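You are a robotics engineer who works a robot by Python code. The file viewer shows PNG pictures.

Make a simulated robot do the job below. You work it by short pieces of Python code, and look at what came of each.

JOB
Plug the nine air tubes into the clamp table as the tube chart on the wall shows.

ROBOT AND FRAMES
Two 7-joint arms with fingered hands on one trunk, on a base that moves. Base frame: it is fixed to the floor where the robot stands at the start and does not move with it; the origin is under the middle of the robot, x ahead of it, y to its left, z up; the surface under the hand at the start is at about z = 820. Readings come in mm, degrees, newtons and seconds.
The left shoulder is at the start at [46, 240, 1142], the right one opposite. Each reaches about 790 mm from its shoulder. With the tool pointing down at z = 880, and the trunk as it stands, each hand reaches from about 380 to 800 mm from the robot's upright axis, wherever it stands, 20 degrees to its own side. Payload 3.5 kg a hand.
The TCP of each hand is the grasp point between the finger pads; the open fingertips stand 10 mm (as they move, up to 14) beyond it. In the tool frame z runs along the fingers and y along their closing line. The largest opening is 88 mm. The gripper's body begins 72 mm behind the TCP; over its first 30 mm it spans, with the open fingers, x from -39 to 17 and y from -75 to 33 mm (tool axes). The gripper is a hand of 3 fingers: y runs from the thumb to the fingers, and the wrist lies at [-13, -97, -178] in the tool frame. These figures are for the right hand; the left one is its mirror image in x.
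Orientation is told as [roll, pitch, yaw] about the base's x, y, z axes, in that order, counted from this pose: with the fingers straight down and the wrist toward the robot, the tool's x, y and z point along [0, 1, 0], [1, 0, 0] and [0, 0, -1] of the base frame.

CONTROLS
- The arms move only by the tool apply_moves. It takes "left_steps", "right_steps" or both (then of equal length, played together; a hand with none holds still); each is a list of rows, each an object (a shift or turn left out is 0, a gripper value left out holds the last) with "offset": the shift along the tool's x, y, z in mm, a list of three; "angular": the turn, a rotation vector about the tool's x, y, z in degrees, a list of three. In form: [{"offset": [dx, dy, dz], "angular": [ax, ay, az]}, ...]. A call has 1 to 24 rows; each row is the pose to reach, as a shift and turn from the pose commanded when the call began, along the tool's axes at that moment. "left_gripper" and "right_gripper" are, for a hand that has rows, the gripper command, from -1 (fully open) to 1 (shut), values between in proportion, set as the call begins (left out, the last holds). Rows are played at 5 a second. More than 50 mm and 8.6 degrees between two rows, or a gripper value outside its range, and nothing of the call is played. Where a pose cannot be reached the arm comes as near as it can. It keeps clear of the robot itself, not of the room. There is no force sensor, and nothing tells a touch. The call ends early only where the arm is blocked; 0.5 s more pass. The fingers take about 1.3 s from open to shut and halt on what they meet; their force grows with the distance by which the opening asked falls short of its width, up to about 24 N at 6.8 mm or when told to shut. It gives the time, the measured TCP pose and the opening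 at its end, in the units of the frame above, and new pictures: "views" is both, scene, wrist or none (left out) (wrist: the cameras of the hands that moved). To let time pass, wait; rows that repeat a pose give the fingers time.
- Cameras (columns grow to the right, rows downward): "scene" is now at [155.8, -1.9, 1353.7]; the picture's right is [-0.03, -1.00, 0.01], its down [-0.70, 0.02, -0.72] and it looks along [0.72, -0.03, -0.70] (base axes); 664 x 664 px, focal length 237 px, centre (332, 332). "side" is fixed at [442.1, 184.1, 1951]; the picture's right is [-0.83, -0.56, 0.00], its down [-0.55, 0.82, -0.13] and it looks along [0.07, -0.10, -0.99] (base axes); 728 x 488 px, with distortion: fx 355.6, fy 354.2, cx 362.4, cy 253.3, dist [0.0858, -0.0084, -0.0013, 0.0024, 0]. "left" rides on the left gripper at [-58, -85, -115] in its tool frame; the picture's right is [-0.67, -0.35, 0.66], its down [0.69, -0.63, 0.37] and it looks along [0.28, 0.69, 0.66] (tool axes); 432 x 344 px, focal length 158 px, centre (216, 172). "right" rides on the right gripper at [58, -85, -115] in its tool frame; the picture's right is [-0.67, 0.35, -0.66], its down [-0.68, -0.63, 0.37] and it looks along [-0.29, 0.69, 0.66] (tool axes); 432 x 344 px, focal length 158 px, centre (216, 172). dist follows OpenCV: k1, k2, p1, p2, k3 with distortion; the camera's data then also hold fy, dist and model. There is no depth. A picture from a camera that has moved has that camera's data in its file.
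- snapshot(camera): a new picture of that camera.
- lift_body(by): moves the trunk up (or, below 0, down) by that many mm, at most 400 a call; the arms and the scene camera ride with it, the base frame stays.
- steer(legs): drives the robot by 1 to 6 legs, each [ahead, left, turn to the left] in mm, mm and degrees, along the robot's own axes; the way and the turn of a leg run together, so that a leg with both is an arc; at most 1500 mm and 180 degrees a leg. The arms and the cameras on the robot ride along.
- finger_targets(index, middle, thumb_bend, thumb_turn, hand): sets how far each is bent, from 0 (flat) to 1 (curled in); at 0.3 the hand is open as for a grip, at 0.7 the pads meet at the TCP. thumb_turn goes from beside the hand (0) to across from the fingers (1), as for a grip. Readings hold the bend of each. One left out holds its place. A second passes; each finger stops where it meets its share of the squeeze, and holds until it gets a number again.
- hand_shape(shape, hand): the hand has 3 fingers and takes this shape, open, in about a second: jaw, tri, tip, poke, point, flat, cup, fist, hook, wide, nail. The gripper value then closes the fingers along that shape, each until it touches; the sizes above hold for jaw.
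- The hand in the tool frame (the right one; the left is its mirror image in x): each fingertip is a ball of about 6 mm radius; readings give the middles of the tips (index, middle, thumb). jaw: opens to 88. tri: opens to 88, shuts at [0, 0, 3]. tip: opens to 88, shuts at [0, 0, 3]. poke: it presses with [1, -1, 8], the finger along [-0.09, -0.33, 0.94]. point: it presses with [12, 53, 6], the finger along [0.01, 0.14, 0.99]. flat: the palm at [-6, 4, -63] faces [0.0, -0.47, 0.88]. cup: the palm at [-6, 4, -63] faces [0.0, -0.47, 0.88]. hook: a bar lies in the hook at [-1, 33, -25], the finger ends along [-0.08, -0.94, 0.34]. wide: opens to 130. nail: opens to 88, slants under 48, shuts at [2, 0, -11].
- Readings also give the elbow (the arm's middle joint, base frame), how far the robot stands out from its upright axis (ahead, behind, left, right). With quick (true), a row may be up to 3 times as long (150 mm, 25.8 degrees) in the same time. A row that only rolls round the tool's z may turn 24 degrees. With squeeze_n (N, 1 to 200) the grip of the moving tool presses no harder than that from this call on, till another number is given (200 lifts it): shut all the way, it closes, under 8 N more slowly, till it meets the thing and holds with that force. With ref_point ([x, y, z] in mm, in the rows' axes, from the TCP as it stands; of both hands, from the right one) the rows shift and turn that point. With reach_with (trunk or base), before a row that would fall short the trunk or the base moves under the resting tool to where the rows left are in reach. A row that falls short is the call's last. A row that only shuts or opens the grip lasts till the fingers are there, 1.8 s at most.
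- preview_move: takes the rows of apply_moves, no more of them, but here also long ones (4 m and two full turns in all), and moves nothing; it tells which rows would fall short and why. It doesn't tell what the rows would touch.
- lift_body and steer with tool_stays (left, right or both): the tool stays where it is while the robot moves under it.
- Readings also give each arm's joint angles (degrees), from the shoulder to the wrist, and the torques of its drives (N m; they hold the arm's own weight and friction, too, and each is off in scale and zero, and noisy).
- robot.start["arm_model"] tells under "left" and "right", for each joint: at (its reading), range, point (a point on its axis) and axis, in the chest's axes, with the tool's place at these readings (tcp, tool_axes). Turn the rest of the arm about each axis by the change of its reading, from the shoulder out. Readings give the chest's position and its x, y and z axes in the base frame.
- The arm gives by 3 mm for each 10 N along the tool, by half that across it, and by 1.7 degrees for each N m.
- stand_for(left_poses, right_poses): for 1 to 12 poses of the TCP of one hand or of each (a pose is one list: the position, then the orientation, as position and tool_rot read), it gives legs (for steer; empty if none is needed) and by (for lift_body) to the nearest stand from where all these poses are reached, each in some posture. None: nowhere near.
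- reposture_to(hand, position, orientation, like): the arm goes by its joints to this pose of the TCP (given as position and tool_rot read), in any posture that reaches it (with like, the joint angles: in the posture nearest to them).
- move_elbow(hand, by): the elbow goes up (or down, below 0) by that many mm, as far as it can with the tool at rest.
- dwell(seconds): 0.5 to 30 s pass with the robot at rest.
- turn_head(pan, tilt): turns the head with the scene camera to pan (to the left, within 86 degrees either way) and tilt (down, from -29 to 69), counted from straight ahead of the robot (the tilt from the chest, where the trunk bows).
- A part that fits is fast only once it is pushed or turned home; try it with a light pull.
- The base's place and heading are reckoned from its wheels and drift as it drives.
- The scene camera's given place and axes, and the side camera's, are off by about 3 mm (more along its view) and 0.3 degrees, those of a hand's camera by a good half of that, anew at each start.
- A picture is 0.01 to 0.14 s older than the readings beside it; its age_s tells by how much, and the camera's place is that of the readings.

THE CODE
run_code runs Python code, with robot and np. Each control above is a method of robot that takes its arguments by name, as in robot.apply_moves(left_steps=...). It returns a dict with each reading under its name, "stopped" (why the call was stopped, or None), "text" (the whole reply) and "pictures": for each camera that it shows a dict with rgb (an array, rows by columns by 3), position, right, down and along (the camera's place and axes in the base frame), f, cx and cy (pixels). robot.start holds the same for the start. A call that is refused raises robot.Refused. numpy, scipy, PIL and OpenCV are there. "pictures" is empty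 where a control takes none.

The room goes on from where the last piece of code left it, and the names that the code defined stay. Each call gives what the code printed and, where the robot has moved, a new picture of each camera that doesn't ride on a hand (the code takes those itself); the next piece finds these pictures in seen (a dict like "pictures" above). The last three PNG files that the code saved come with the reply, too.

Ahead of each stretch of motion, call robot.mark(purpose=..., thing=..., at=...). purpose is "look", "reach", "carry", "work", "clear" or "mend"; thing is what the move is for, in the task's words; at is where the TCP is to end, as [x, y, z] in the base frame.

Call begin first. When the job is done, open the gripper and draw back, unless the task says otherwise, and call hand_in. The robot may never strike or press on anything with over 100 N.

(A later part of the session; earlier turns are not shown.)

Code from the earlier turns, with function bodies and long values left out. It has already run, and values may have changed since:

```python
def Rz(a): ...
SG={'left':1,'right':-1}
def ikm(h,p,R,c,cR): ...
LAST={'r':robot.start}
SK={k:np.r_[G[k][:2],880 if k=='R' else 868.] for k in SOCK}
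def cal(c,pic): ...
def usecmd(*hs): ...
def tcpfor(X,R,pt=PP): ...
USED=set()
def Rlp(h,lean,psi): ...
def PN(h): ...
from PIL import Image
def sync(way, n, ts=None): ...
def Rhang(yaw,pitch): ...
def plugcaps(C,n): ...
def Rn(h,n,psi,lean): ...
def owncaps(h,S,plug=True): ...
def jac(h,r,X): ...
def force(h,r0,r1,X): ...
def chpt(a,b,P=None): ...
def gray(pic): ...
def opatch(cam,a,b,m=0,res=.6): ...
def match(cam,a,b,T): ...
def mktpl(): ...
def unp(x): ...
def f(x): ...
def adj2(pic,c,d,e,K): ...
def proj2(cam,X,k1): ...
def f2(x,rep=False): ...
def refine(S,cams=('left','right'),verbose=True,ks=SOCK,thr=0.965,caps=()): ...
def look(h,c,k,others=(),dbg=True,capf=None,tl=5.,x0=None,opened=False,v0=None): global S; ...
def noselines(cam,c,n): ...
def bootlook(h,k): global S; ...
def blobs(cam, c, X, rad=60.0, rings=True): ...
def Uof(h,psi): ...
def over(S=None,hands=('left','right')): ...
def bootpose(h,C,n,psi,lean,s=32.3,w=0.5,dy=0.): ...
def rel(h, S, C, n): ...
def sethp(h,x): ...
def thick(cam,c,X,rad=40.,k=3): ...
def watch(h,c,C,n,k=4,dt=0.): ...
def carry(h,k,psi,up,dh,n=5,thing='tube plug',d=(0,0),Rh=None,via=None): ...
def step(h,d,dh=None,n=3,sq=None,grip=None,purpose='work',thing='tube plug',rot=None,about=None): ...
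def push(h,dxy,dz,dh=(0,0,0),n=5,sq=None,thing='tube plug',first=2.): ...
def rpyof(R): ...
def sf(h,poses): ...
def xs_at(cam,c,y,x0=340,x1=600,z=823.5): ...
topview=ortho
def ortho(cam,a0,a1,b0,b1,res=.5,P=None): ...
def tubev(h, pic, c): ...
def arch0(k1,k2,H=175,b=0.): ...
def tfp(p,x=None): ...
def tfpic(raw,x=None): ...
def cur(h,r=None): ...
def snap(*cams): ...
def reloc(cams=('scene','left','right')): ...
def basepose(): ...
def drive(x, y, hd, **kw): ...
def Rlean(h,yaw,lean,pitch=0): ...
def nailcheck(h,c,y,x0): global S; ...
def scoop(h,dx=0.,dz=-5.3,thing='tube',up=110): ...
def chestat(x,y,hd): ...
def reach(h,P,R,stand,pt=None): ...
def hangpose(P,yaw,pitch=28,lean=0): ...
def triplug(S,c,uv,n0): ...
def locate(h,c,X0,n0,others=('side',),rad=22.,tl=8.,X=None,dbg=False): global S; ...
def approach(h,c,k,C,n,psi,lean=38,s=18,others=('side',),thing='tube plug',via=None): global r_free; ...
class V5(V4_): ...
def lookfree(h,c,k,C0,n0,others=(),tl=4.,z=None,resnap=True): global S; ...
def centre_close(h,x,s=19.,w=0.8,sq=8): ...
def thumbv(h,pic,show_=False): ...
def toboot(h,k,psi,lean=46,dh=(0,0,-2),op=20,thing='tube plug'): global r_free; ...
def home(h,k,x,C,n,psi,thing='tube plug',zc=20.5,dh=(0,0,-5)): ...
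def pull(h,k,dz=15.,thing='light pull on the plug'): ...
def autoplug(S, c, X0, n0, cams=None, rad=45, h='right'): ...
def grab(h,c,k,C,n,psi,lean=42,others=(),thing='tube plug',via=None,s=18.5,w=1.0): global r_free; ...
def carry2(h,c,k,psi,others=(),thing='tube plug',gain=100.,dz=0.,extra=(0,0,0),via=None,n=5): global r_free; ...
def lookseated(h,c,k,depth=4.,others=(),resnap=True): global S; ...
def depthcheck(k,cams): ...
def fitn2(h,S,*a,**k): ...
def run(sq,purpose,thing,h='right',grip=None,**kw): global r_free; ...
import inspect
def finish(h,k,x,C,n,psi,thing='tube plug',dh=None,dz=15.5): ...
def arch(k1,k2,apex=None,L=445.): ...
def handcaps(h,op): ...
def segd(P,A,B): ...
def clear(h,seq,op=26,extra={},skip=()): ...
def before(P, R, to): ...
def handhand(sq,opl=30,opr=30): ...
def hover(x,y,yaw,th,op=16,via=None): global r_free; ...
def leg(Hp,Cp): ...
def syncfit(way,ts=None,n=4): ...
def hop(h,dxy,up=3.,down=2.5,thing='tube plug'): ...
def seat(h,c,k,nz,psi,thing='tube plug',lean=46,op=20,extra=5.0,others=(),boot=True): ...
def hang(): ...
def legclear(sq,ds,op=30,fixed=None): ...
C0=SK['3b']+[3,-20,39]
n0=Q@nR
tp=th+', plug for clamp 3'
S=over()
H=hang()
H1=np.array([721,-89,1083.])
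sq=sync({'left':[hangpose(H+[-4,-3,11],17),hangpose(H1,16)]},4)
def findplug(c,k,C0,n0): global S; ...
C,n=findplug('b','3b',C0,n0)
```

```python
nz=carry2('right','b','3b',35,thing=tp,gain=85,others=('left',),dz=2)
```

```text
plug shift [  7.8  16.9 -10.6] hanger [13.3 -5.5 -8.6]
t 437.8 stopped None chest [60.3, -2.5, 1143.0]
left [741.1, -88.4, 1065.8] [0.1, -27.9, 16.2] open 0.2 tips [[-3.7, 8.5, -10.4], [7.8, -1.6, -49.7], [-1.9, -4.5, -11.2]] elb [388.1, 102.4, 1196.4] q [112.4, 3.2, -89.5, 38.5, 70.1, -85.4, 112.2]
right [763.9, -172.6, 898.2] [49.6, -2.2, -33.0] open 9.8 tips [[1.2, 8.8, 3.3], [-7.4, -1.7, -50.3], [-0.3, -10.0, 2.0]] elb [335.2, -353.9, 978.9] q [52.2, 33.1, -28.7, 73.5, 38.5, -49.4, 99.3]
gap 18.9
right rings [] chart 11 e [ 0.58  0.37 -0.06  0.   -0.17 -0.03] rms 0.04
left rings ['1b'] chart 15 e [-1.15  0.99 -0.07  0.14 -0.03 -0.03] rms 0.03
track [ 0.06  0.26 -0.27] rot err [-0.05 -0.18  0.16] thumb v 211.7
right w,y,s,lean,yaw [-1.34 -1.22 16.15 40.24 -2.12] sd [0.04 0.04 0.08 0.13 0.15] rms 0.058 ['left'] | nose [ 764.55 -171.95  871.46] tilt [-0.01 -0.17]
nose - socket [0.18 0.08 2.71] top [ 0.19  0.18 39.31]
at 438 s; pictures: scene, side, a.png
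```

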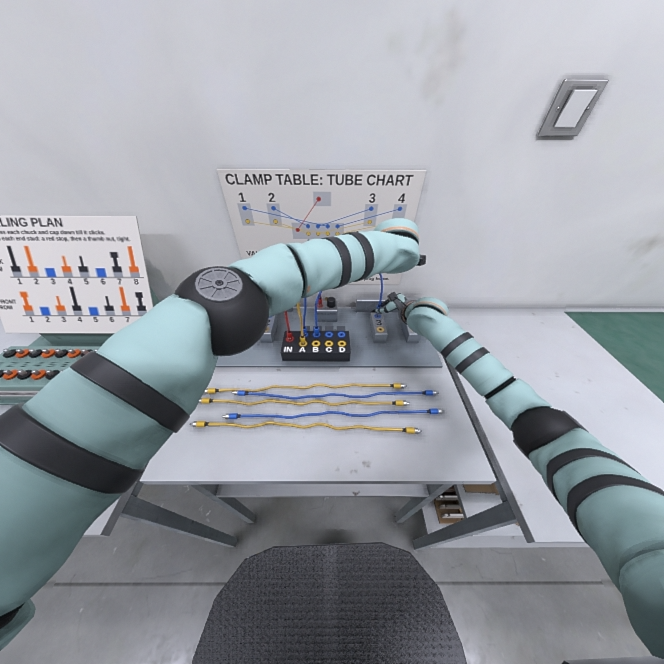

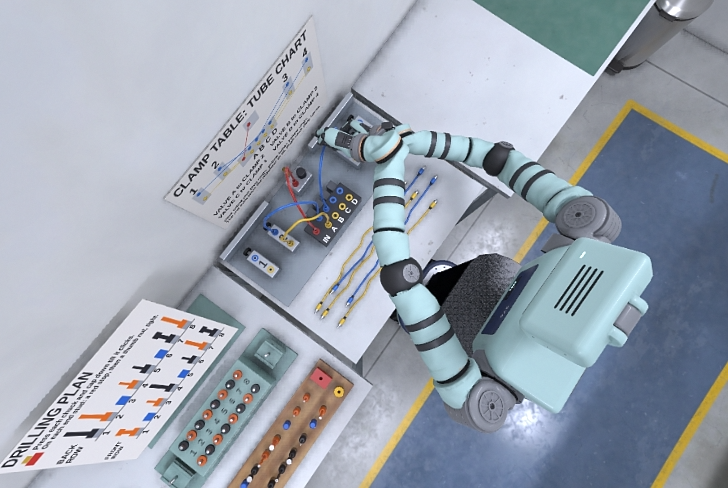

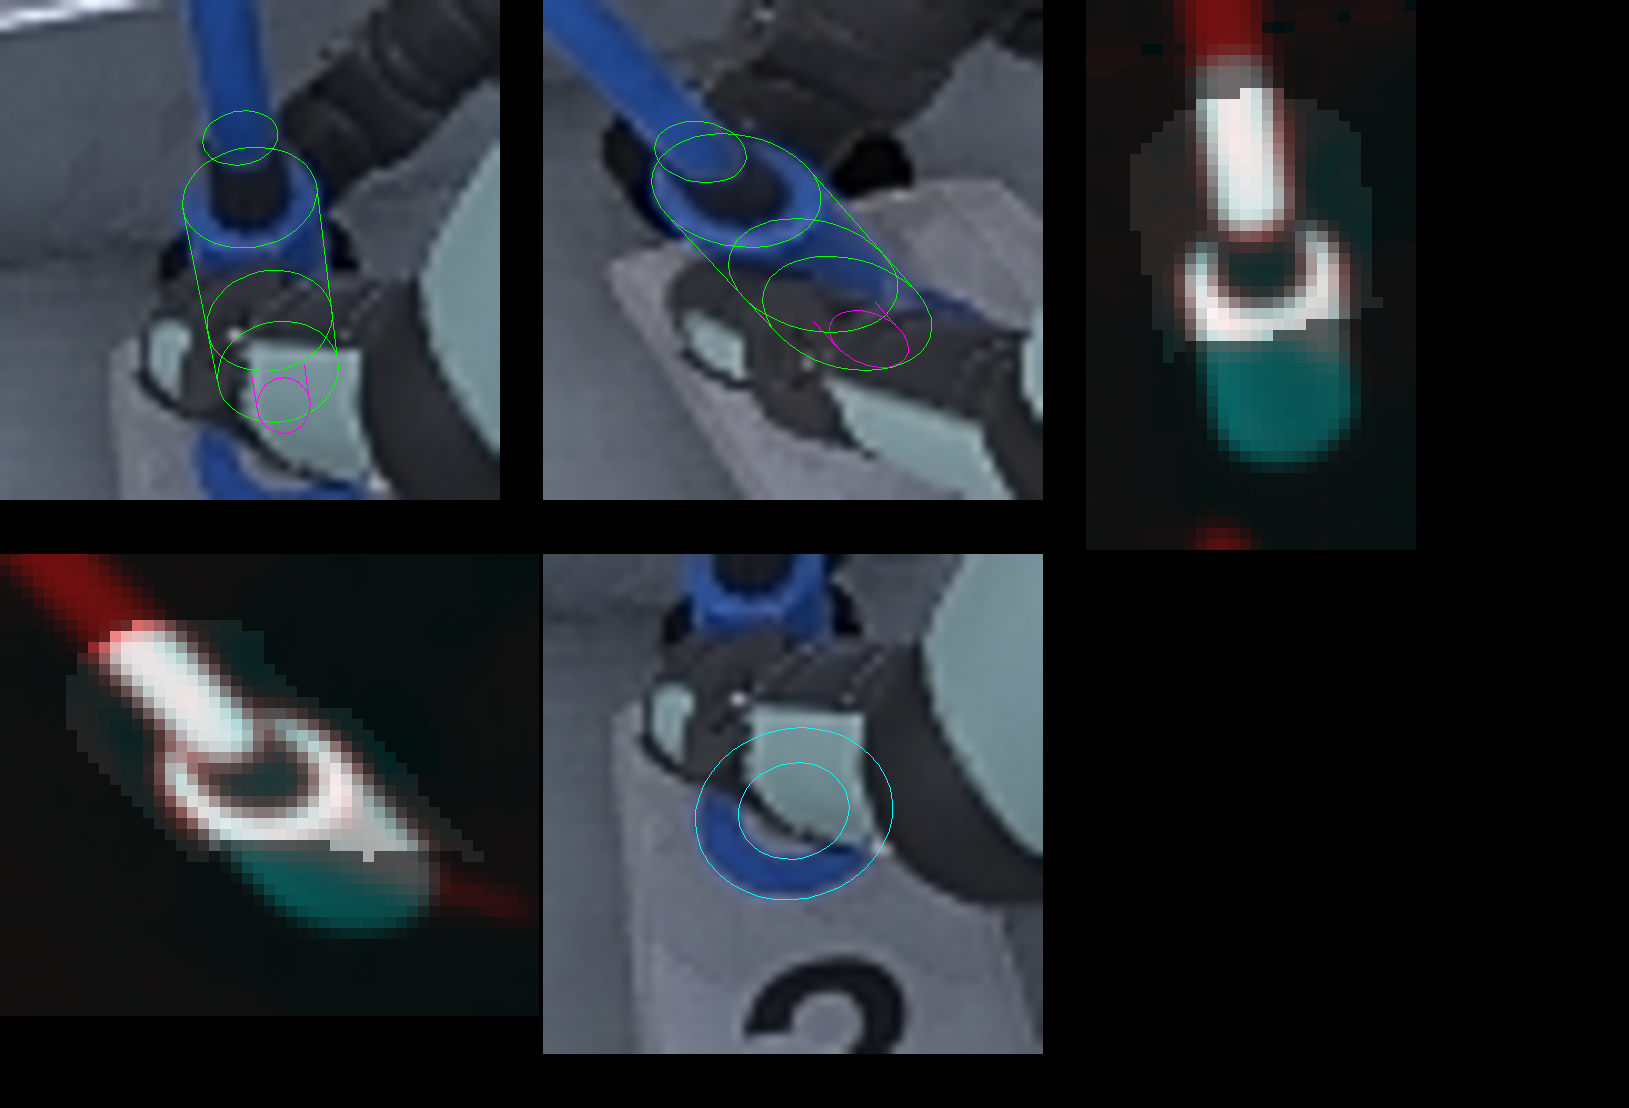

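```python
ok=seat('right','b','3b',nz,35,thing=tp,others=('left',));print(ok)
```

```text
t 439.0 F [-3.   0.1  4.6] gap 20.5
right rings [] chart 11 e [-0.61  0.78 -0.38  0.1  -0.14 -0.  ] rms 0.04
left rings [] chart 15 e [ 0.09 -0.79 -1.37  0.04 -0.07 -0.05] rms 0.03
track [-0.17 -0.1   1.1 ] rot err [-0.03 -0.23  0.11] thumb v 210.84
right w,y,s,lean,yaw [-0.24 -0.33 15.78 39.27 -3.35] sd [0.04 0.04 0.07 0.14 0.17] rms 0.056 ['left'] | nose [ 764.8  -171.99  865.53] tilt [-1.53 -0.28]
nose - socket [ 0.43  0.03 -3.21] top [ 1.41  0.21 33.37]
True
at 440 s; pictures: scene, side, a.png
```

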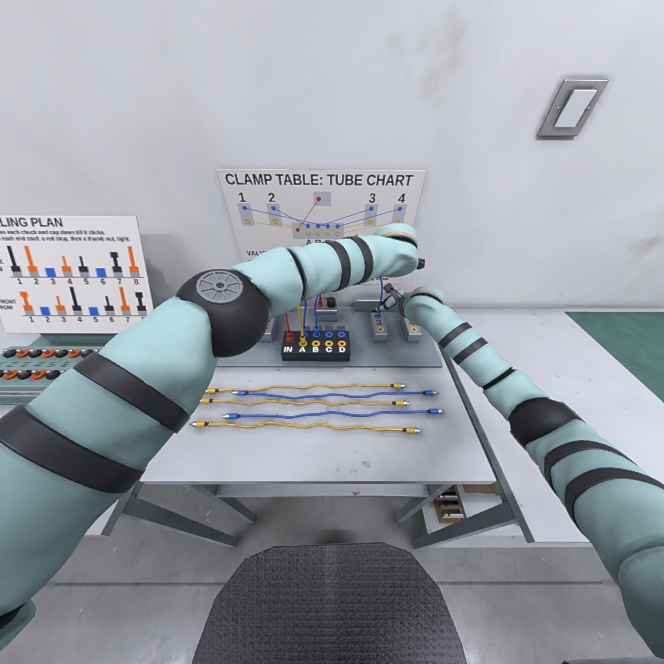

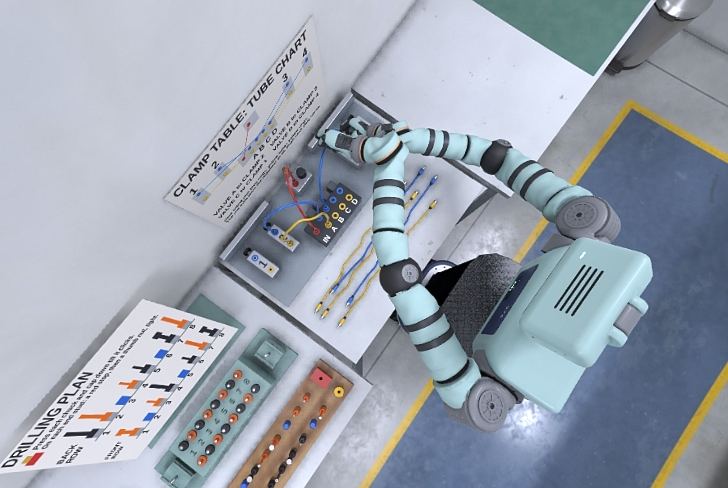

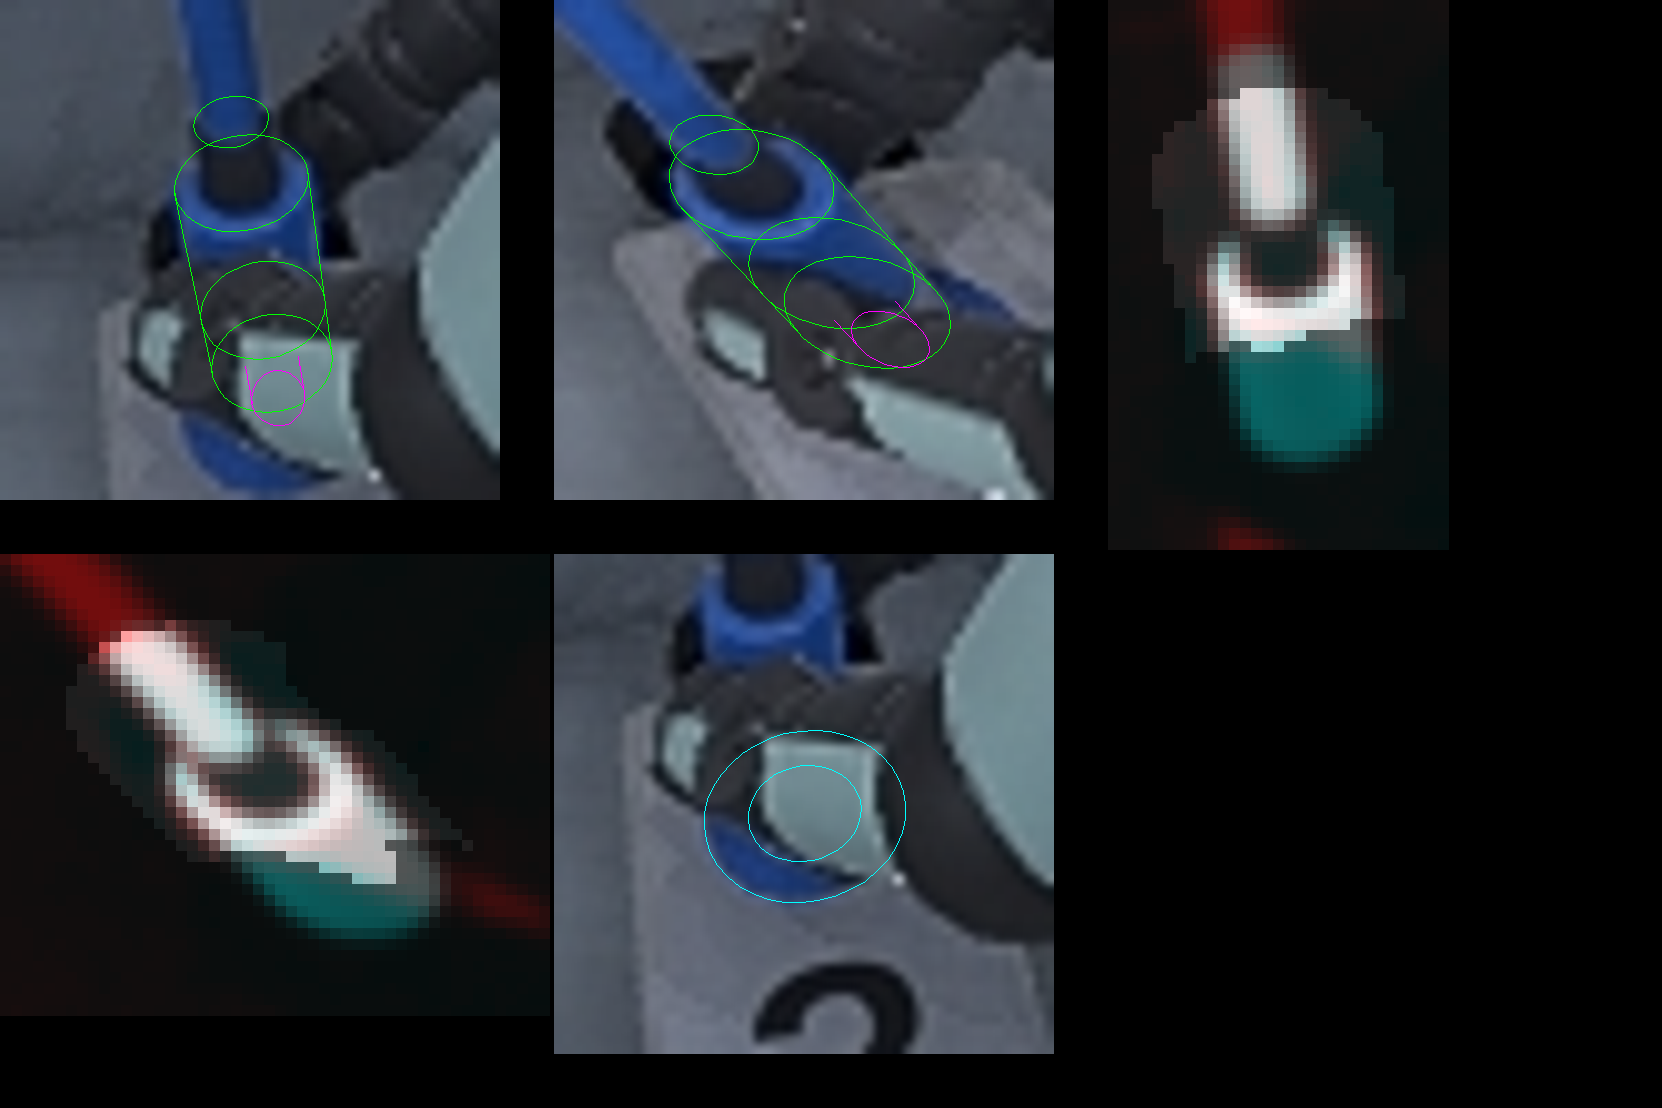

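```python
C,n,x=lookseated('right','b','3b',others=('left',));i0=np.array(Image.open('a.png'))
N=C+27.6*n-SK['3b']
if np.hypot(*N[:2])<1.2 and N[2]<-2.5 and abs(x[0])<6: print(finish('right','3b',x,C,n,35,thing=tp))
Image.fromarray(i0[:500]).save('b.png')
```

```text
start tilt -1.0
centre [ 765.09 -172.61  892.83] dir [-0.03  0.03 -1.  ] nose [ 764.32 -171.92  865.25] sd [0.06 0.02 0.12 0.08 0.14] rms 0.063 ['right', 'left']
nose-socket [-0.   0.1 -3.5] boot [ 1.1 -1.  39.1] pinch [-0.4 -0.3 38.5] track [-0.   0.2 -0.5]
w,y,s,lean,yaw [ 0.3  1.6 31.7 46.2 -2.3]
closed 442.0 0.1 16.1 [[0.6, 7.4, 4.2], [-7.5, -2.6, -44.1], [-0.7, -8.6, 3.5]]
t 444.6 None pos [759.9, -173.0, 899.1] cmd [ 763.  -174.3  891.9] F [-2.   0.7 16.1] gap 14.3 [[6.4, 6.3, 3.6], [-7.4, -1.5, -48.8], [2.5, -7.5, 3.6]]
pinch [-1.3 -0.2 28.9] thumb v 205.9 F [-2.4  0.6 16. ] gap 14.3
t 446.5 None pos [762.0, -174.7, 906.8] cmd [ 762.8 -174.5  907.4] F [ 0.8  1.4 -4.9] gap 15.0 [[1.8, 7.0, 4.3], [-7.1, -2.0, -48.1], [-1.9, -7.5, 3.0]]
pinch [-0.2 -0.3 35.8] thumb v 208.0 F [ 0.8  1.4 -4.9] gap 15.0
True
at 446 s; pictures: scene, side, a.png, b.png
```

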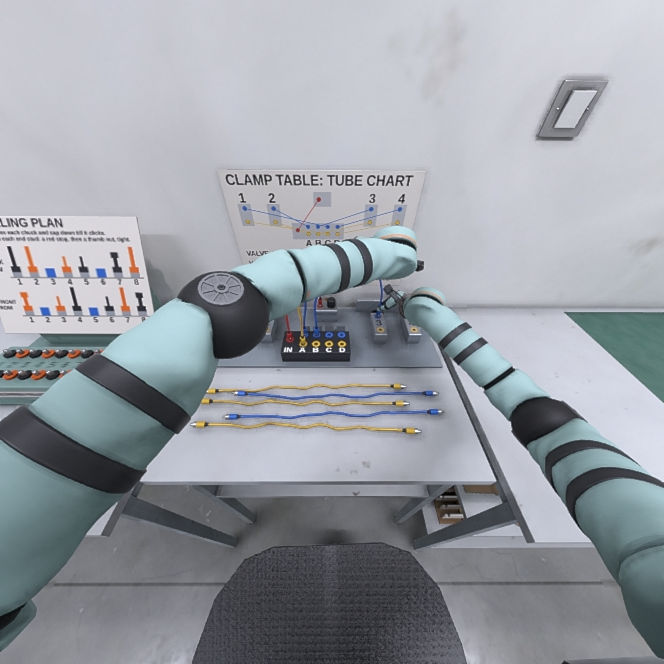

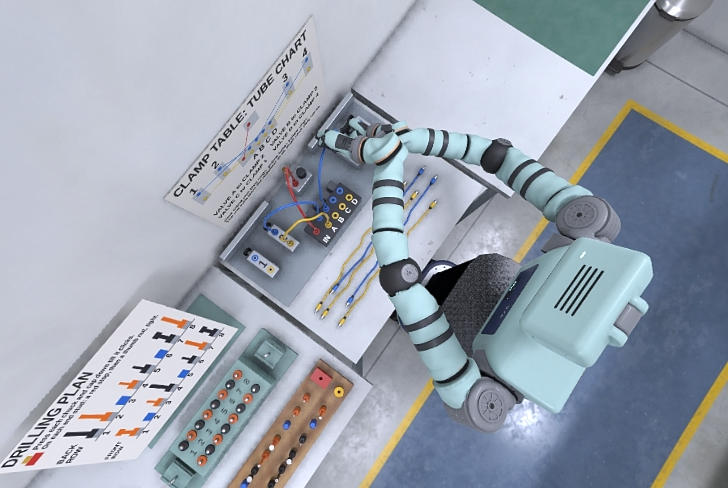

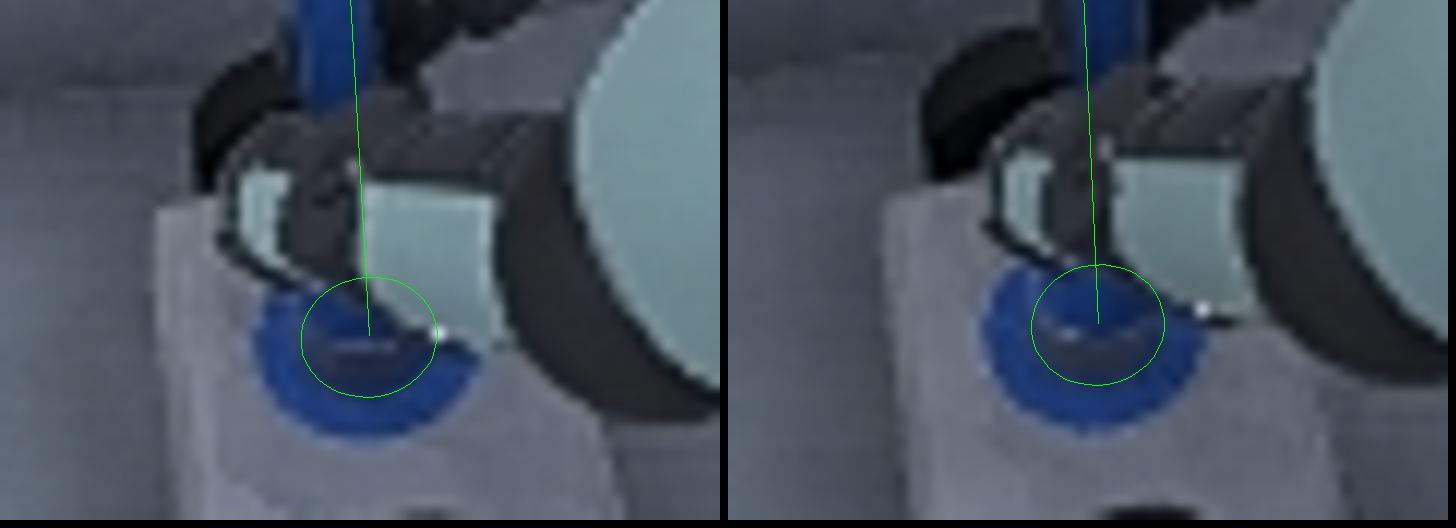

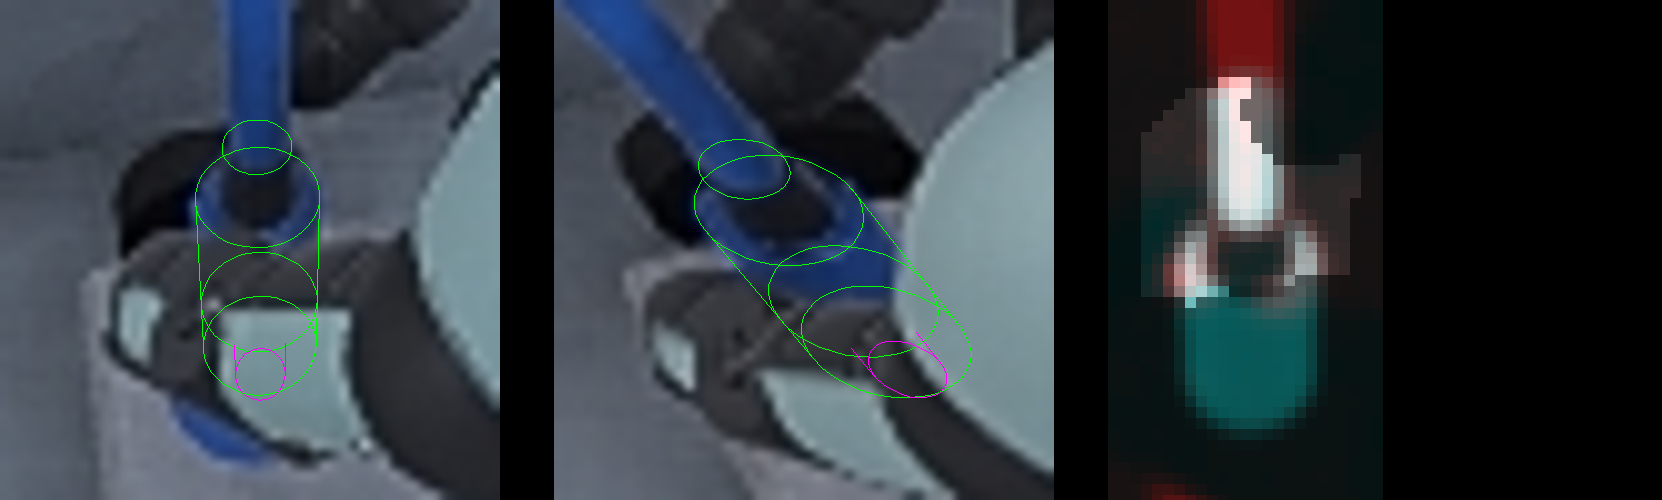

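```python
USED.add('3b')
from scipy.optimize import minimize
def rod(l2,Hh=None,D=None,EI=8000.,w=.0008,pin=None,L=445.,N=30,th0=None,clampH=None,tilt2=None,init=None):
    # planar tube; boot 1 at (0,0) going up (if Hh is given), hanger at Hh, l2 = length from hanger to boot 2; plug weight 1
    l1=L-l2;n1=max(6,int(round(N*l1/L)));n2=N-n1;ds=np.r_[np.full(n1,l1/n1),np.full(n2,l2/n2)]
    def geo(th):
        P=np.vstack([[0,0],np.cumsum(ds[:,None]*np.c_[np.cos(th[:-1]),np.sin(th[:-1])],0)]);e=np.array([np.cos(th[-1]),np.sin(th[-1])]);return P,e
    def E(th):
        P,e=geo(th);k=np.diff(np.r_[np.pi/2,th]);dl=np.r_[ds[0]/2,(ds[1:]+ds[:-1])/2,ds[-1]/2]
        return (.5*EI*(k**2/dl).sum()+w*(ds*(P[1:,1]+P[:-1,1])/2).sum()+(P[-1,1]+22*e[1]))/100
    cons=[]
    if Hh is not None: cons.append(dict(type='eq',fun=lambda th:(geo(th)[0][n1]-Hh)/50))
    if pin is not None: cons.append(dict(type='eq',fun=lambda th:(geo(th)[0][-1]+45.6*geo(th)[1]-pin)/50))
    if clampH is not None: cons.append(dict(type='eq',fun=lambda th:(th[n1-1]+th[n1])/2-clampH))
    s=np.r_[np.cumsum(ds)-ds/2,L];t0=np.interp(s,[0,l1*.5,l1,l1+l2*.5,L],[1.57,.9,0,-1.,-1.4]) if init is None else init
    o=minimize(E,t0,constraints=cons,method='SLSQP',options=dict(maxiter=400,ftol=1e-10));P,e=geo(o.x)
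    return dict(ok=o.success,P=P,C=P[-1]+18*e,H=P[n1],tilt=np.degrees(o.x[-1])+90,aH=np.degrees((o.x[n1-1]+o.x[n1])/2),th=o.x)
for EI in(5000,7000,9000):
  for w in(.001,.003):
    out=[]
    for l2,Hh,cl in((222,np.array([95,175.]),0.),(246,np.array([90,150.]),0.),(197,np.array([107,162.]),None),(197,np.array([110,178.]),None),(197,np.array([95,204.]),None)):
        o=rod(l2,Hh,EI=EI,w=w,clampH=cl);out.append((*(o['C']-o['H']).round(0),round(o['tilt']),round(o['aH'])))
    print(EI,w,[tuple(int(v) for v in q) for q in out])
print('data (116,-193,13) (110,-218,10) (102,-180,15) (108,-175,16)')
```

```text
5000 0.001 [(95, -200, 6, 0), (95, -224, 4, 0), (65, -198, 5, -32), (75, -192, 6, -21), (91, -179, 8, -4)]
5000 0.003 [(87, -204, 4, 0), (85, -229, 3, 0), (58, -201, 4, -34), (67, -195, 5, -23), (81, -185, 6, -7)]
7000 0.001 [(112, -192, 10, 0), (112, -217, 7, 0), (80, -192, 9, -29), (92, -184, 10, -18), (110, -168, 13, -1)]
7000 0.003 [(103, -197, 8, 0), (101, -222, 6, 0), (72, -196, 7, -31), (83, -188, 9, -20), (100, -175, 11, -3)]
9000 0.001 [(126, -185, 14, 0), (126, -210, 10, 0), (93, -186, 12, -27), (107, -176, 15, -16), (127, -156, 19, 2)]
9000 0.003 [(116, -191, 12, 0), (115, -216, 9, 0), (84, -191, 11, -28), (97, -182, 12, -18), (116, -165, 16, 0)]
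data (116,-193,13) (110,-218,10) (102,-180,15) (108,-175,16)
at 446 s; pictures: none, as the robot has not moved
```

```python
KW=dict(EI=9000,w=.002)
for D in(320,230):
  print('D',D,'no hanger: tilt',round(rod(200,None,pin=np.array([D,-39.5]),**KW)['tilt']))
  for l2 in((135,150,165,180) if D>300 else(180,200,222)):
    best=[]
    for a in(50,65,80,95):
        row=[]
        for dz in(-35,-25,-15,-8):
            z=np.sqrt(max(l2**2-a**2,1))+dz+7;Hh=np.array([D-a,z])
            if np.linalg.norm(Hh)>(445-l2)*.965: row.append('  taut  ');continue
            o=rod(l2,Hh,pin=np.array([D,-39.5]),**KW);row.append('%4d:%3d'%(z+905,o['tilt']) if o['ok'] else '  fail  ')
        print(' l2',l2,'a',a,row)
```

```text
D 320 no hanger: tilt 31
 l2 135 a 50 ['1002:-20', '1012:-13', '1022: -5', '1029:  1']
 l2 135 a 65 [' 995:-15', '1005:-10', '1015: -3', '1022:  2']
 l2 135 a 80 [' 985:-10', ' 995: -6', '1005:  0', '1012:  4']
 l2 135 a 95 [' 972: -4', ' 982: -1', ' 992:  3', ' 999:  6']
 l2 150 a 50 ['  taut  ', '  taut  ', '  taut  ', '  taut  ']
 l2 150 a 65 ['1012:-15', '1022: -8', '  taut  ', '  taut  ']
 l2 150 a 80 ['1003:-11', '1013: -6', '1023:  0', '1030:  6']
 l2 150 a 95 [' 993: -7', '1003: -2', '1013:  2', '1020:  7']
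 l2 165 a 50 ['  taut  ', '  taut  ', '  taut  ', '  taut  ']
 l2 165 a 65 ['  taut  ', '  taut  ', '  taut  ', '  taut  ']
 l2 165 a 80 ['1021:-10', '  taut  ', '  taut  ', '  taut  ']
 l2 165 a 95 ['1011: -7', '1021: -2', '1031:  3', '1038:  9']
 l2 180 a 50 ['  taut  ', '  taut  ', '  taut  ', '  taut  ']
 l2 180 a 65 ['  taut  ', '  taut  ', '  taut  ', '  taut  ']
 l2 180 a 80 ['  taut  ', '  taut  ', '  taut  ', '  taut  ']
 l2 180 a 95 ['  taut  ', '  taut  ', '  taut  ', '  taut  ']
D 230 no hanger: tilt -3
 l2 180 a 50 ['1049:-21', '1059:-13', '1069: -4', '1076:  2']
 l2 180 a 65 ['1044:-18', '1054:-11', '1064: -3', '1071:  3']
 l2 180 a 80 ['1038:-15', '1048: -9', '1058: -1', '1065:  5']
 l2 180 a 95 ['1029:-12', '1039: -6', '1049:  0', '1056:  6']
 l2 200 a 50 ['  taut  ', '  taut  ', '  taut  ', '  taut  ']
 l2 200 a 65 ['1066:-13', '  taut  ', '  taut  ', '  taut  ']
 l2 200 a 80 ['1060:-12', '1070: -5', '1080:  3', '1087: 10']
 l2 200 a 95 ['1052:-10', '1062: -4', '1072:  3', '1079: 10']
 l2 222 a 50 ['  taut  ', '  taut  ', '  taut  ', '  taut  ']
 l2 222 a 65 ['  taut  ', '  taut  ', '  taut  ', '  taut  ']
 l2 222 a 80 ['  taut  ', '  taut  ', '  taut  ', '  taut  ']
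 l2 222 a 95 ['  taut  ', '  taut  ', '  taut  ', '  taut  ']
at 446 s; pictures: none, as the robot has not moved
```

```python
def rod3(k1,l2,Hh=None,pin=None,yaw=None,ky=60.,EI=9000.,w=.002,L=445.,N=28,sgn=-1,obst=(),kp=12.,init=None):
    # 3D tube by penalty; boot 1 fixed upright in socket k1; hanger point Hh at l2 from boot 2; the hand's yaw turns the tube with a soft spring
    l1=L-l2;n1=int(round(N*l1/L));n2=N-n1;ds=np.r_[np.full(n1,l1/n1),np.full(n2,l2/n2),45.6];B=SK[k1]+[0,0,36];up=np.array([0,0,1.])
    dl=np.r_[ds[0]/2,(ds[1:-1]+ds[:-2])/2,ds[-2]/2];m=np.r_[w*ds[:-1],0.]
    ty=None if yaw is None else Rz(yaw)@[1,0,0]
    def f(v):
        V=v.reshape(-1,3);nr=np.linalg.norm(V,axis=1,keepdims=True);T=V/nr;P=B+np.cumsum(ds[:,None]*T,0);G=np.zeros_like(T);GP=np.zeros_like(T)
        d=np.diff(np.vstack([up,T]),axis=0);E=.5*EI*((d**2).sum(1)/dl).sum();g=EI*d/dl[:,None];G+=g;G[:-1]-=g[1:]
        E+=m@P[:,2]+P[-2,2]+22*T[-1,2];GP[:,2]+=m;GP[-2,2]+=1;G[-1,2]+=22
        for i,X in((n1-1,Hh),(N,pin)):
            if X is not None: e=P[i]-X;E+=2.5*e@e;GP[i]+=5*e
        if ty is not None and Hh is not None:
            t=(T[n1-1]+T[n1])/2;e=t@ty;E+=.5*ky*e*e+.5*kp*t[2]**2;gg=(ky*e*ty+kp*t[2]*up)/2;G[n1-1]+=gg;G[n1]+=gg
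        for A,nn,rad,kk in obst:   # soft half space near A
            q=P-A;pen=np.clip(q@nn,0,None)*np.exp(-((q[:,:2]**2).sum(1)-(q@nn)**2)/rad**2);E+=.5*kk*(pen**2).sum();GP+=kk*pen[:,None]*nn
        G+=ds[:,None]*np.cumsum(GP[::-1],0)[::-1];G=(G-(G*T).sum(1,keepdims=True)*T)/nr;E+=50*((nr-1)**2).sum();G+=100*(nr-1)*T
        return E,G.ravel()
    tgt=Hh if Hh is not None else pin;u=np.array([*(tgt-B)[:2],0]);u/=np.linalg.norm(u);s=np.cumsum(ds)-ds/2
    a=np.interp(s,[0,l1*.5,l1,l1+l2*.5,L],[1.57,.8,0,-1.,-1.4]);v0=(np.cos(a)[:,None]*u+np.sin(a)[:,None]*up) if init is None else init
    o=minimize(f,v0.ravel(),jac=True,method='L-BFGS-B',options=dict(maxiter=6000,maxfun=20000,ftol=1e-14,gtol=1e-7));T=o.x.reshape(-1,3);T/=np.linalg.norm(T,axis=1,keepdims=True);P=B+np.cumsum(ds[:,None]*T,0)
    return dict(P=np.vstack([B,P]),C=P[-2]+18*T[-1],n=T[-1],T=T,FH=None if Hh is None else 5*(Hh-P[n1-1]),Fp=None if pin is None else 5*(pin-P[-1]),tH=(T[n1-1]+T[n1])/2)
for ky in(0,60,200,600):
  for kp in(12,60):
    o=[rod3('Bb',197,np.array(Hh),yaw=yw,ky=ky,kp=kp) for Hh,yw in(((739.6,-75.5,1066.7),17),((721.2,-86.3,1083.),16))]
    print(ky,kp,[(q['C'].round(0),q['n'].round(2).tolist()) for q in o])
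print('data (796,-161,887) (.16,-.2)   (759,-188,908) (.09,-.27)')
```

```text
0 12 [(array([ 781., -153.,  878.]), [0.09, -0.17, -0.98]), (array([ 751., -183.,  903.]), [0.07, -0.22, -0.97])]
0 60 [(array([ 783., -156.,  880.]), [0.1, -0.18, -0.98]), (array([ 752., -185.,  905.]), [0.07, -0.23, -0.97])]
60 12 [(array([ 776., -156.,  878.]), [0.08, -0.18, -0.98]), (array([ 750., -183.,  903.]), [0.07, -0.22, -0.97])]
60 60 [(array([ 777., -159.,  880.]), [0.08, -0.19, -0.98]), (array([ 751., -185.,  905.]), [0.07, -0.23, -0.97])]
200 12 [(array([ 771., -158.,  878.]), [0.07, -0.18, -0.98]), (array([ 750., -184.,  903.]), [0.06, -0.22, -0.97])]
200 60 [(array([ 772., -162.,  880.]), [0.07, -0.19, -0.98]), (array([ 750., -186.,  905.]), [0.07, -0.23, -0.97])]
600 12 [(array([ 768., -160.,  878.]), [0.06, -0.19, -0.98]), (array([ 749., -184.,  903.]), [0.06, -0.22, -0.97])]
600 60 [(array([ 768., -163.,  880.]), [0.06, -0.19, -0.98]), (array([ 750., -186.,  905.]), [0.07, -0.23, -0.97])]
data (796,-161,887) (.16,-.2)   (759,-188,908) (.09,-.27)
at 446 s; pictures: none, as the robot has not moved
```

```python
def rep(k1,k2,l2,Hh,**kw):
    Hh=np.array(Hh,float);a=rod3(k1,l2,Hh,**kw);b=rod3(k1,l2,Hh,pin=SK[k2]-[0,0,3.5],init=a['T'],**kw)
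    print(k1,'>',k2,'l2',l2,'H',Hh,'free: plug-socket',(a['C']-SK[k2]).round(0),'n',a['n'][:2].round(2).tolist(),'| pinned tilt',np.degrees(b['n'][:2]).round(0),'Fp',b['Fp'].round(1),'FH',b['FH'].round(1));return a,b
for l2,Hh in((150,(641,57,1018)),(150,(660,50,1015)),(150,(680,55,1015)),(150,(700,60,1015)),(135,(660,50,1005)),(135,(680,45,1008))): rep('1b','Cb',l2,Hh)
ob=[(np.array([655,60,0.]),np.array([1.,0,0]),35.,.01)]
for l2,Hh in((150,(725,200,1018)),(150,(735,195,1018)),(150,(745,190,1018)),(165,(735,190,1028))): a,b=rep('Cb','1b',l2,Hh,obst=ob);print('   x at y=56',np.interp(56,b['P'][:,1],b['P'][:,0]).round(0),'z',np.interp(56,b['P'][:,1],b['P'][:,2]).round(0))
```

```text
1b > Cb l2 150 H [ 641.   57. 1018.] free: plug-socket [-101.   -8.   20.] n [-0.22, -0.33] | pinned tilt [29. -3.] Fp [0.2 0.7 1.2] FH [-2.4 -3.6  1.6]
1b > Cb l2 150 H [ 660.   50. 1015.] free: plug-socket [-73. -15.  12.] n [-0.18, -0.32] | pinned tilt [27.  5.] Fp [-0.1  0.9  2.3] FH [-0.9 -2.6 -0.2]
1b > Cb l2 150 H [ 680.   55. 1015.] free: plug-socket [-43.  -4.   5.] n [-0.14, -0.29] | pinned tilt [21.  5.] Fp [-0.1  1.   2.9] FH [-0.1 -1.3 -1.5]
1b > Cb l2 150 H [ 700.   60. 1015.] free: plug-socket [-15.   6.  -0.] n [-0.1, -0.27] | pinned tilt [12.  3.] Fp [0.2 1.1 3.2] FH [-0.  -0.8 -2.1]
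1b > Cb l2 135 H [ 660.   50. 1005.] free: plug-socket [-65.  -0.   7.] n [-0.17, -0.31] | pinned tilt [29.  0.] Fp [-0.3  1.2  3. ] FH [ 0.2 -1.4 -1.6]
1b > Cb l2 135 H [ 680.   45. 1008.] free: plug-socket [-39.  -7.   9.] n [-0.14, -0.31] | pinned tilt [20.  5.] Fp [-0.1  1.2  3.4] FH [ 0.1 -1.2 -2.1]
Cb > 1b l2 150 H [ 725.  200. 1018.] free: plug-socket [-22.   5.   5.] n [0.12, 0.28] | pinned tilt [10. -4.] Fp [-0.7 -0.9  2.8] FH [ 1.   0.9 -1.5]
   x at y=56 675.0 z 1012.0
Cb > 1b l2 150 H [ 735.  195. 1018.] free: plug-socket [-8. -3.  4.] n [0.13, 0.26] | pinned tilt [ 1. -1.] Fp [-0.6 -1.1  3. ] FH [ 0.9  0.9 -1.6]
   x at y=56 676.0 z 1013.0
Cb > 1b l2 150 H [ 745.  190. 1018.] free: plug-socket [  8. -12.   4.] n [0.16, 0.25] | pinned tilt [-7.  4.] Fp [-0.5 -1.1  2.9] FH [ 0.9  1.  -1.7]
   x at y=56 677.0 z 1014.0
Cb > 1b l2 165 H [ 735.  190. 1028.] free: plug-socket [-6.  5.  6.] n [0.11, 0.27] | pinned tilt [ 1. -3.] Fp [-0.4 -0.8  2.4] FH [ 1.1  1.4 -0.7]
   x at y=56 682.0 z 1005.0
at 446 s; pictures: none, as the robot has not moved
```

```python
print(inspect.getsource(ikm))
for st in [(40,150,6),(40,170,8),(40,170,14),(40,200,10),(44,150,20),(44,120,25),(20,230,10)]:
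    out=[reach('right',SK['1b']+[0,0,30],Rlp('right',44,psi),st) for psi in(35,60,75)]+['|']
    out+=[reach('left',(735,195,1018),Rhang(yw,pt),st,PN('left')) for yw,pt in((-35,28),(-35,45),(-55,28))]
    print(st,out)
print(reach('right',SK['2b']+[0,0,30],Rlp('right',44,60),(40,150,6)))
print({k:v for k,v in LAST['r'].items() if k not in('pictures','text')})
```

```text
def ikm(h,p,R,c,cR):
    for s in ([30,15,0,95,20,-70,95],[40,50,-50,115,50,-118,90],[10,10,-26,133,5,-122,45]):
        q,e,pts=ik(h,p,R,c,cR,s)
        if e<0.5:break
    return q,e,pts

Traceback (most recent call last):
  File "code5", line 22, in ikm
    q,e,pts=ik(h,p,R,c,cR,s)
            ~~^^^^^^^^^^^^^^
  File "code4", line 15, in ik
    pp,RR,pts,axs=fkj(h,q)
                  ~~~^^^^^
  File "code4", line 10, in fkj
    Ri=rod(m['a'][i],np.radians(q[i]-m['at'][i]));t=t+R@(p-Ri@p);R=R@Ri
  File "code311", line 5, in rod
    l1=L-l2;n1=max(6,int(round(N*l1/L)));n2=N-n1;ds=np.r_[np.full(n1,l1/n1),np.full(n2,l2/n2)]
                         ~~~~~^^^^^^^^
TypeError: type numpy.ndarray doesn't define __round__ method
at 446 s; pictures: none, as the robot has not moved
```

```python
rod2=rod
def rod(a,t):
    a=np.asarray(a,float);a=a/np.linalg.norm(a);K=np.array([[0,-a[2],a[1]],[a[2],0,-a[0]],[-a[1],a[0],0]]);return np.eye(3)+np.sin(t)*K+(1-np.cos(t))*K@K
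import dis,types
mine={'arch','leg','clear','hang','hover','hop','rep','before','segd','handcaps','handhand','legclear','findplug','syncfit','rod3','rod2','ARCH','KW','ST0','way','Q','U','W','H','ob','D','N','a','b','H1','C0','n0','out','row','o','z','l2','Hh','dz','EI','w','best','cl','st','ok','x','C','n','p','R','caps','cam','cams','ims','i','k','y','cn','yaw','sq','th','tp','hx','nz','minimize'}
def gl(co):
    s={i.argval for i in dis.get_instructions(co) if i.opname=='LOAD_GLOBAL'}
    for c_ in co.co_consts:
        if isinstance(c_,types.CodeType): s|=gl(c_)
    return s
for nm,f_ in list(globals().items()):
    if isinstance(f_,types.FunctionType) and f_.__code__.co_filename.startswith('code'):
        u=gl(f_.__code__)&mine
        if u: print(nm,f_.__code__.co_filename,u)
for st in [(40,150,6),(40,170,8),(40,170,14),(40,200,10),(44,150,20),(44,120,25),(20,230,10)]:
    out=[reach('right',SK['1b']+[0,0,30],Rlp('right',44,psi),st) for psi in(35,60,75)]+['|']
    out+=[reach('left',(735,195,1018),Rhang(yw,pt),st,PN('left')) for yw,pt in((-35,28),(-35,45),(-55,28))]
    print(st,out)
print(reach('right',SK['2b']+[0,0,30],Rlp('right',44,60),(40,150,6)))
print({k:v for k,v in LAST['r'].items() if k not in('pictures','text')})
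```

```text
rodsim code33 {'minimize'}
fitheld code38 {'handcaps'}
un code71 {'b', 'n0', 'a', 'C0'}
rep code314 {'rod3'}
f2 code124 {'n0'}
clear code276 {'ARCH', 'handcaps', 'segd'}
handhand code277 {'handcaps', 'segd'}
legclear code302 {'leg', 'handcaps', 'segd'}
findplug code306 {'hang'}
rod3 code313 {'minimize'}
rod2 code311 {'minimize'}
(40, 150, 6) [(0.0, 576, 18), (28.6, 606, 1), (70.0, 640, 1), '|', (0.0, 525, 48), (0.0, 511, 54), (0.0, 563, 36)]
(40, 170, 8) [(0.0, 558, 21), (0.0, 587, 10), (41.3, 620, 1), '|', (0.0, 537, 43), (0.0, 523, 48), (0.0, 574, 31)]
(40, 170, 14) [(0.0, 534, 24), (0.0, 563, 12), (7.9, 595, 2), '|', (0.0, 562, 32), (0.0, 547, 41), (11.0, 599, 18)]
(40, 200, 10) [(0.0, 537, 25), (0.0, 563, 12), (6.9, 594, 9), '|', (0.0, 552, 36), (0.0, 537, 41), (0.0, 586, 20)]
(44, 150, 20) [(0.0, 516, 25), (0.0, 547, 12), (0.0, 580, 10), '|', (0.0, 580, 22), (0.0, 565, 34), (31.3, 618, 15)]
(44, 120, 25) [(0.0, 511, 24), (0.0, 545, 12), (0.0, 578, 11), '|', (14.4, 596, 6), (0.0, 582, 25), (49.6, 637, 13)]
(20, 230, 10) [(0.0, 543, 28), (0.0, 564, 14), (21.2, 593, 1), '|', (0.0, 579, 25), (0.0, 564, 34), (28.5, 612, 6)]
(0.0, 552, 13)
{'stopped': None, 'time_s': 446.5, 'left_position': [741.4, -87.8, 1055.0], 'left_tool_rot': [0.1, -27.8, 15.9], 'left_opening': 0.2, 'left_shape': 'nail', 'left_bend': [0.74, 1.0, 0.56, 1.0], 'left_fingertips': [[-3.7, 8.5, -10.4], [7.8, -1.6, -49.7], [-1.9, -4.5, -11.2]], 'left_joint angles': [111.3, 3.1, -89.9, 39.0, 69.0, -85.2, 113.2], 'left_joint torques': [12.01, 5.63, 2.64, -0.65, -0.54, -0.22, -0.18], 'left_elbow': [394.5, 104.0, 1192.3], 'right_position': [762.0, -174.7, 906.8], 'right_tool_rot': [43.8, 0.1, -34.7], 'right_opening': 0.0, 'right_shape': 'tip', 'right_bend': [0.67, 1.0, 0.7, 1.0], 'right_fingertips':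 [[1.8, 7.0, 4.3], [-7.1, -2.0, -48.1], [-1.9, -7.5, 3.0]], 'right_joint angles': [55.2, 33.4, -29.8, 73.9, 42.2, -60.1, 102.6], 'right_joint torques': [16.54, 6.24, 6.01, 5.2, -0.39, 0.75, 0.07], 'right_elbow': [345.8, -350.7, 987.8], "right joints allow a turn about the tool's z of": [30.0, -40.0], 'trunk travel left (down, up)': [-221.0, 234.0], 'robot x, y, heading': [43.1, -0.0, -0.3], 'stands out': [740.0, 249.0, 311.0, 427.0], 'chest position': [61.1, -1.1, 1143.2], 'chest axes': [[0.9888, -0.0047, -0.1495], [0.005, 1.0, 0.0013], [0.1495, -0.002, 0.9888]], 'head pan, tilt': [-1.8, 35.6]}
at 446 s; pictures: none, as the robot has not moved
```

```python
def armcaps(h,p,R,st,op):
    c,cR=chestat(*st);q,e,pts=ikm(h,p,R,c,cR);wr=p+R@[13*SG[h],-97,-178]
    return [(p+R@A,p+R@B,r) for A,B,r in handcaps(h,op)]+[(wr,np.array(pts[3]),42.)],e,np.array(pts[3])
def capd(c1,c2): return min((round(float(segd(np.linspace(A,B,9),C_,D_).min()-r-r2)),i,j) for i,(A,B,r) in enumerate(c1) for j,(C_,D_,r2) in enumerate(c2))
st=(40,170,14)
for psi in(50,60,68):
    Rr=Rlp('right',46,psi);cr,e,el=armcaps('right',tcpfor(SK['1b']+[0,0,39],Rr),Rr,st,22);print('psi',psi,round(e,1),el.round(0))
    for yw in(-35,-20,-5):
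        print('  yaw',yw,end=' ')
        for pt in(5,15,28):
            p,R=hangpose((735,195,1018),yw,pt);cl,e,el=armcaps('left',p,R,st,4);print((pt,round(e),capd(cl,cr)),end=' ')
        print()
```

```text
psi 50 0.0 [380.  97. 981.]
  yaw -35 (5, 19, (12, 0, 7)) (15, 0, (11, 8, 8)) (28, 0, (-15, 8, 8)) 
  yaw -20 (5, 11, (12, 0, 7)) (15, 0, (5, 8, 8)) (28, 0, (-23, 8, 8)) 
  yaw -5 (5, 11, (13, 0, 7)) (15, 0, (8, 8, 8)) (28, 0, (-17, 8, 8)) 
psi 60 0.0 [ 378.  123. 1004.]
  yaw -35 (5, 19, (17, 0, 7)) (15, 0, (14, 8, 8)) (28, 0, (-15, 8, 8)) 
  yaw -20 (5, 11, (17, 0, 7)) (15, 0, (14, 8, 8)) (28, 0, (-14, 8, 8)) 
  yaw -5 (5, 11, (18, 0, 7)) (15, 0, (18, 0, 7)) (28, 0, (1, 8, 8)) 
psi 68 0.0 [ 385.  139. 1038.]
  yaw -35 (5, 19, (23, 0, 7)) (15, 0, (20, 8, 8)) (28, 0, (-11, 8, 8)) 
  yaw -20 (5, 11, (23, 0, 7)) (15, 0, (24, 0, 7)) (28, 0, (-3, 8, 10)) 
  yaw -5 (5, 11, (24, 0, 7)) (15, 0, (24, 0, 7)) (28, 0, (0, 10, 10))
at 446 s; pictures: none, as the robot has not moved
```

```python
for st in [(40,170,8),(40,170,10),(40,170,12),(44,190,8),(44,200,6)]:
    out=[reach('right',SK['1b']+[0,0,30],Rlp('right',44,psi),st) for psi in(50,60)]+[reach('right',SK['Cb']+[0,0,30],Rlp('right',44,35),st),'|']
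    out+=[reach('left',(735,190,1028),Rhang(-15,15),st,PN('left')),reach('left',(668,85,1163),Rhang(-15,32),st,PN('left')),'|']
    out+=[reach('left',(466,30,826),Rhang(yw,0),st,PN('left')) for yw in(0,-10)]
    print(st,out)
S=snap('scene','side');refine(S,['scene'],verbose=False);cam=cal('scene',S['scene'])
for y in(10,20,30,40,50): print(y,'b',xs_at(cam,'b',y,410,560),'y',xs_at(cam,'y',y,410,560))
Image.fromarray(topview(cam)).save('a.png')
```

```text
(40, 170, 8) [(0.0, 572, 13), (0.0, 587, 10), (0.0, 411, 41), '|', (0.0, 549, 36), (0.0, 509, 33), '|', (0.0, 494, 8), (0.0, 483, 14)]
(40, 170, 10) [(0.0, 564, 14), (0.0, 579, 10), (0.0, 404, 39), '|', (0.0, 558, 33), (0.0, 516, 31), '|', (0.0, 500, 8), (0.0, 489, 13)]
(40, 170, 12) [(0.0, 556, 15), (0.0, 571, 11), (0.0, 397, 37), '|', (0.0, 566, 29), (0.0, 524, 29), '|', (0.0, 505, 7), (0.0, 495, 12)]
(44, 190, 8) [(0.0, 558, 15), (0.0, 573, 10), (0.0, 409, 40), '|', (0.0, 552, 34), (0.0, 516, 31), '|', (0.0, 506, 6), (0.0, 496, 12)]
(44, 200, 6) [(0.0, 562, 14), (0.0, 576, 10), (0.0, 416, 42), '|', (0.0, 547, 35), (0.0, 514, 31), '|', (0.0, 508, 6), (0.0, 497, 12)]
10 b [467.8, 515.5] y [443.1, 500.4, 547.9]
20 b [467.4, 515.3] y [442.7, 501.4, 547.8]
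30 b [467.3, 515.6] y [440.5, 500.6, 545.5]
40 b [467.1, 515.2] y [438.3, 497.8, 541.8]
50 b [466.3, 514.2] y [438.2, 495.4, 540.3]
at 446 s; pictures: a.png
```

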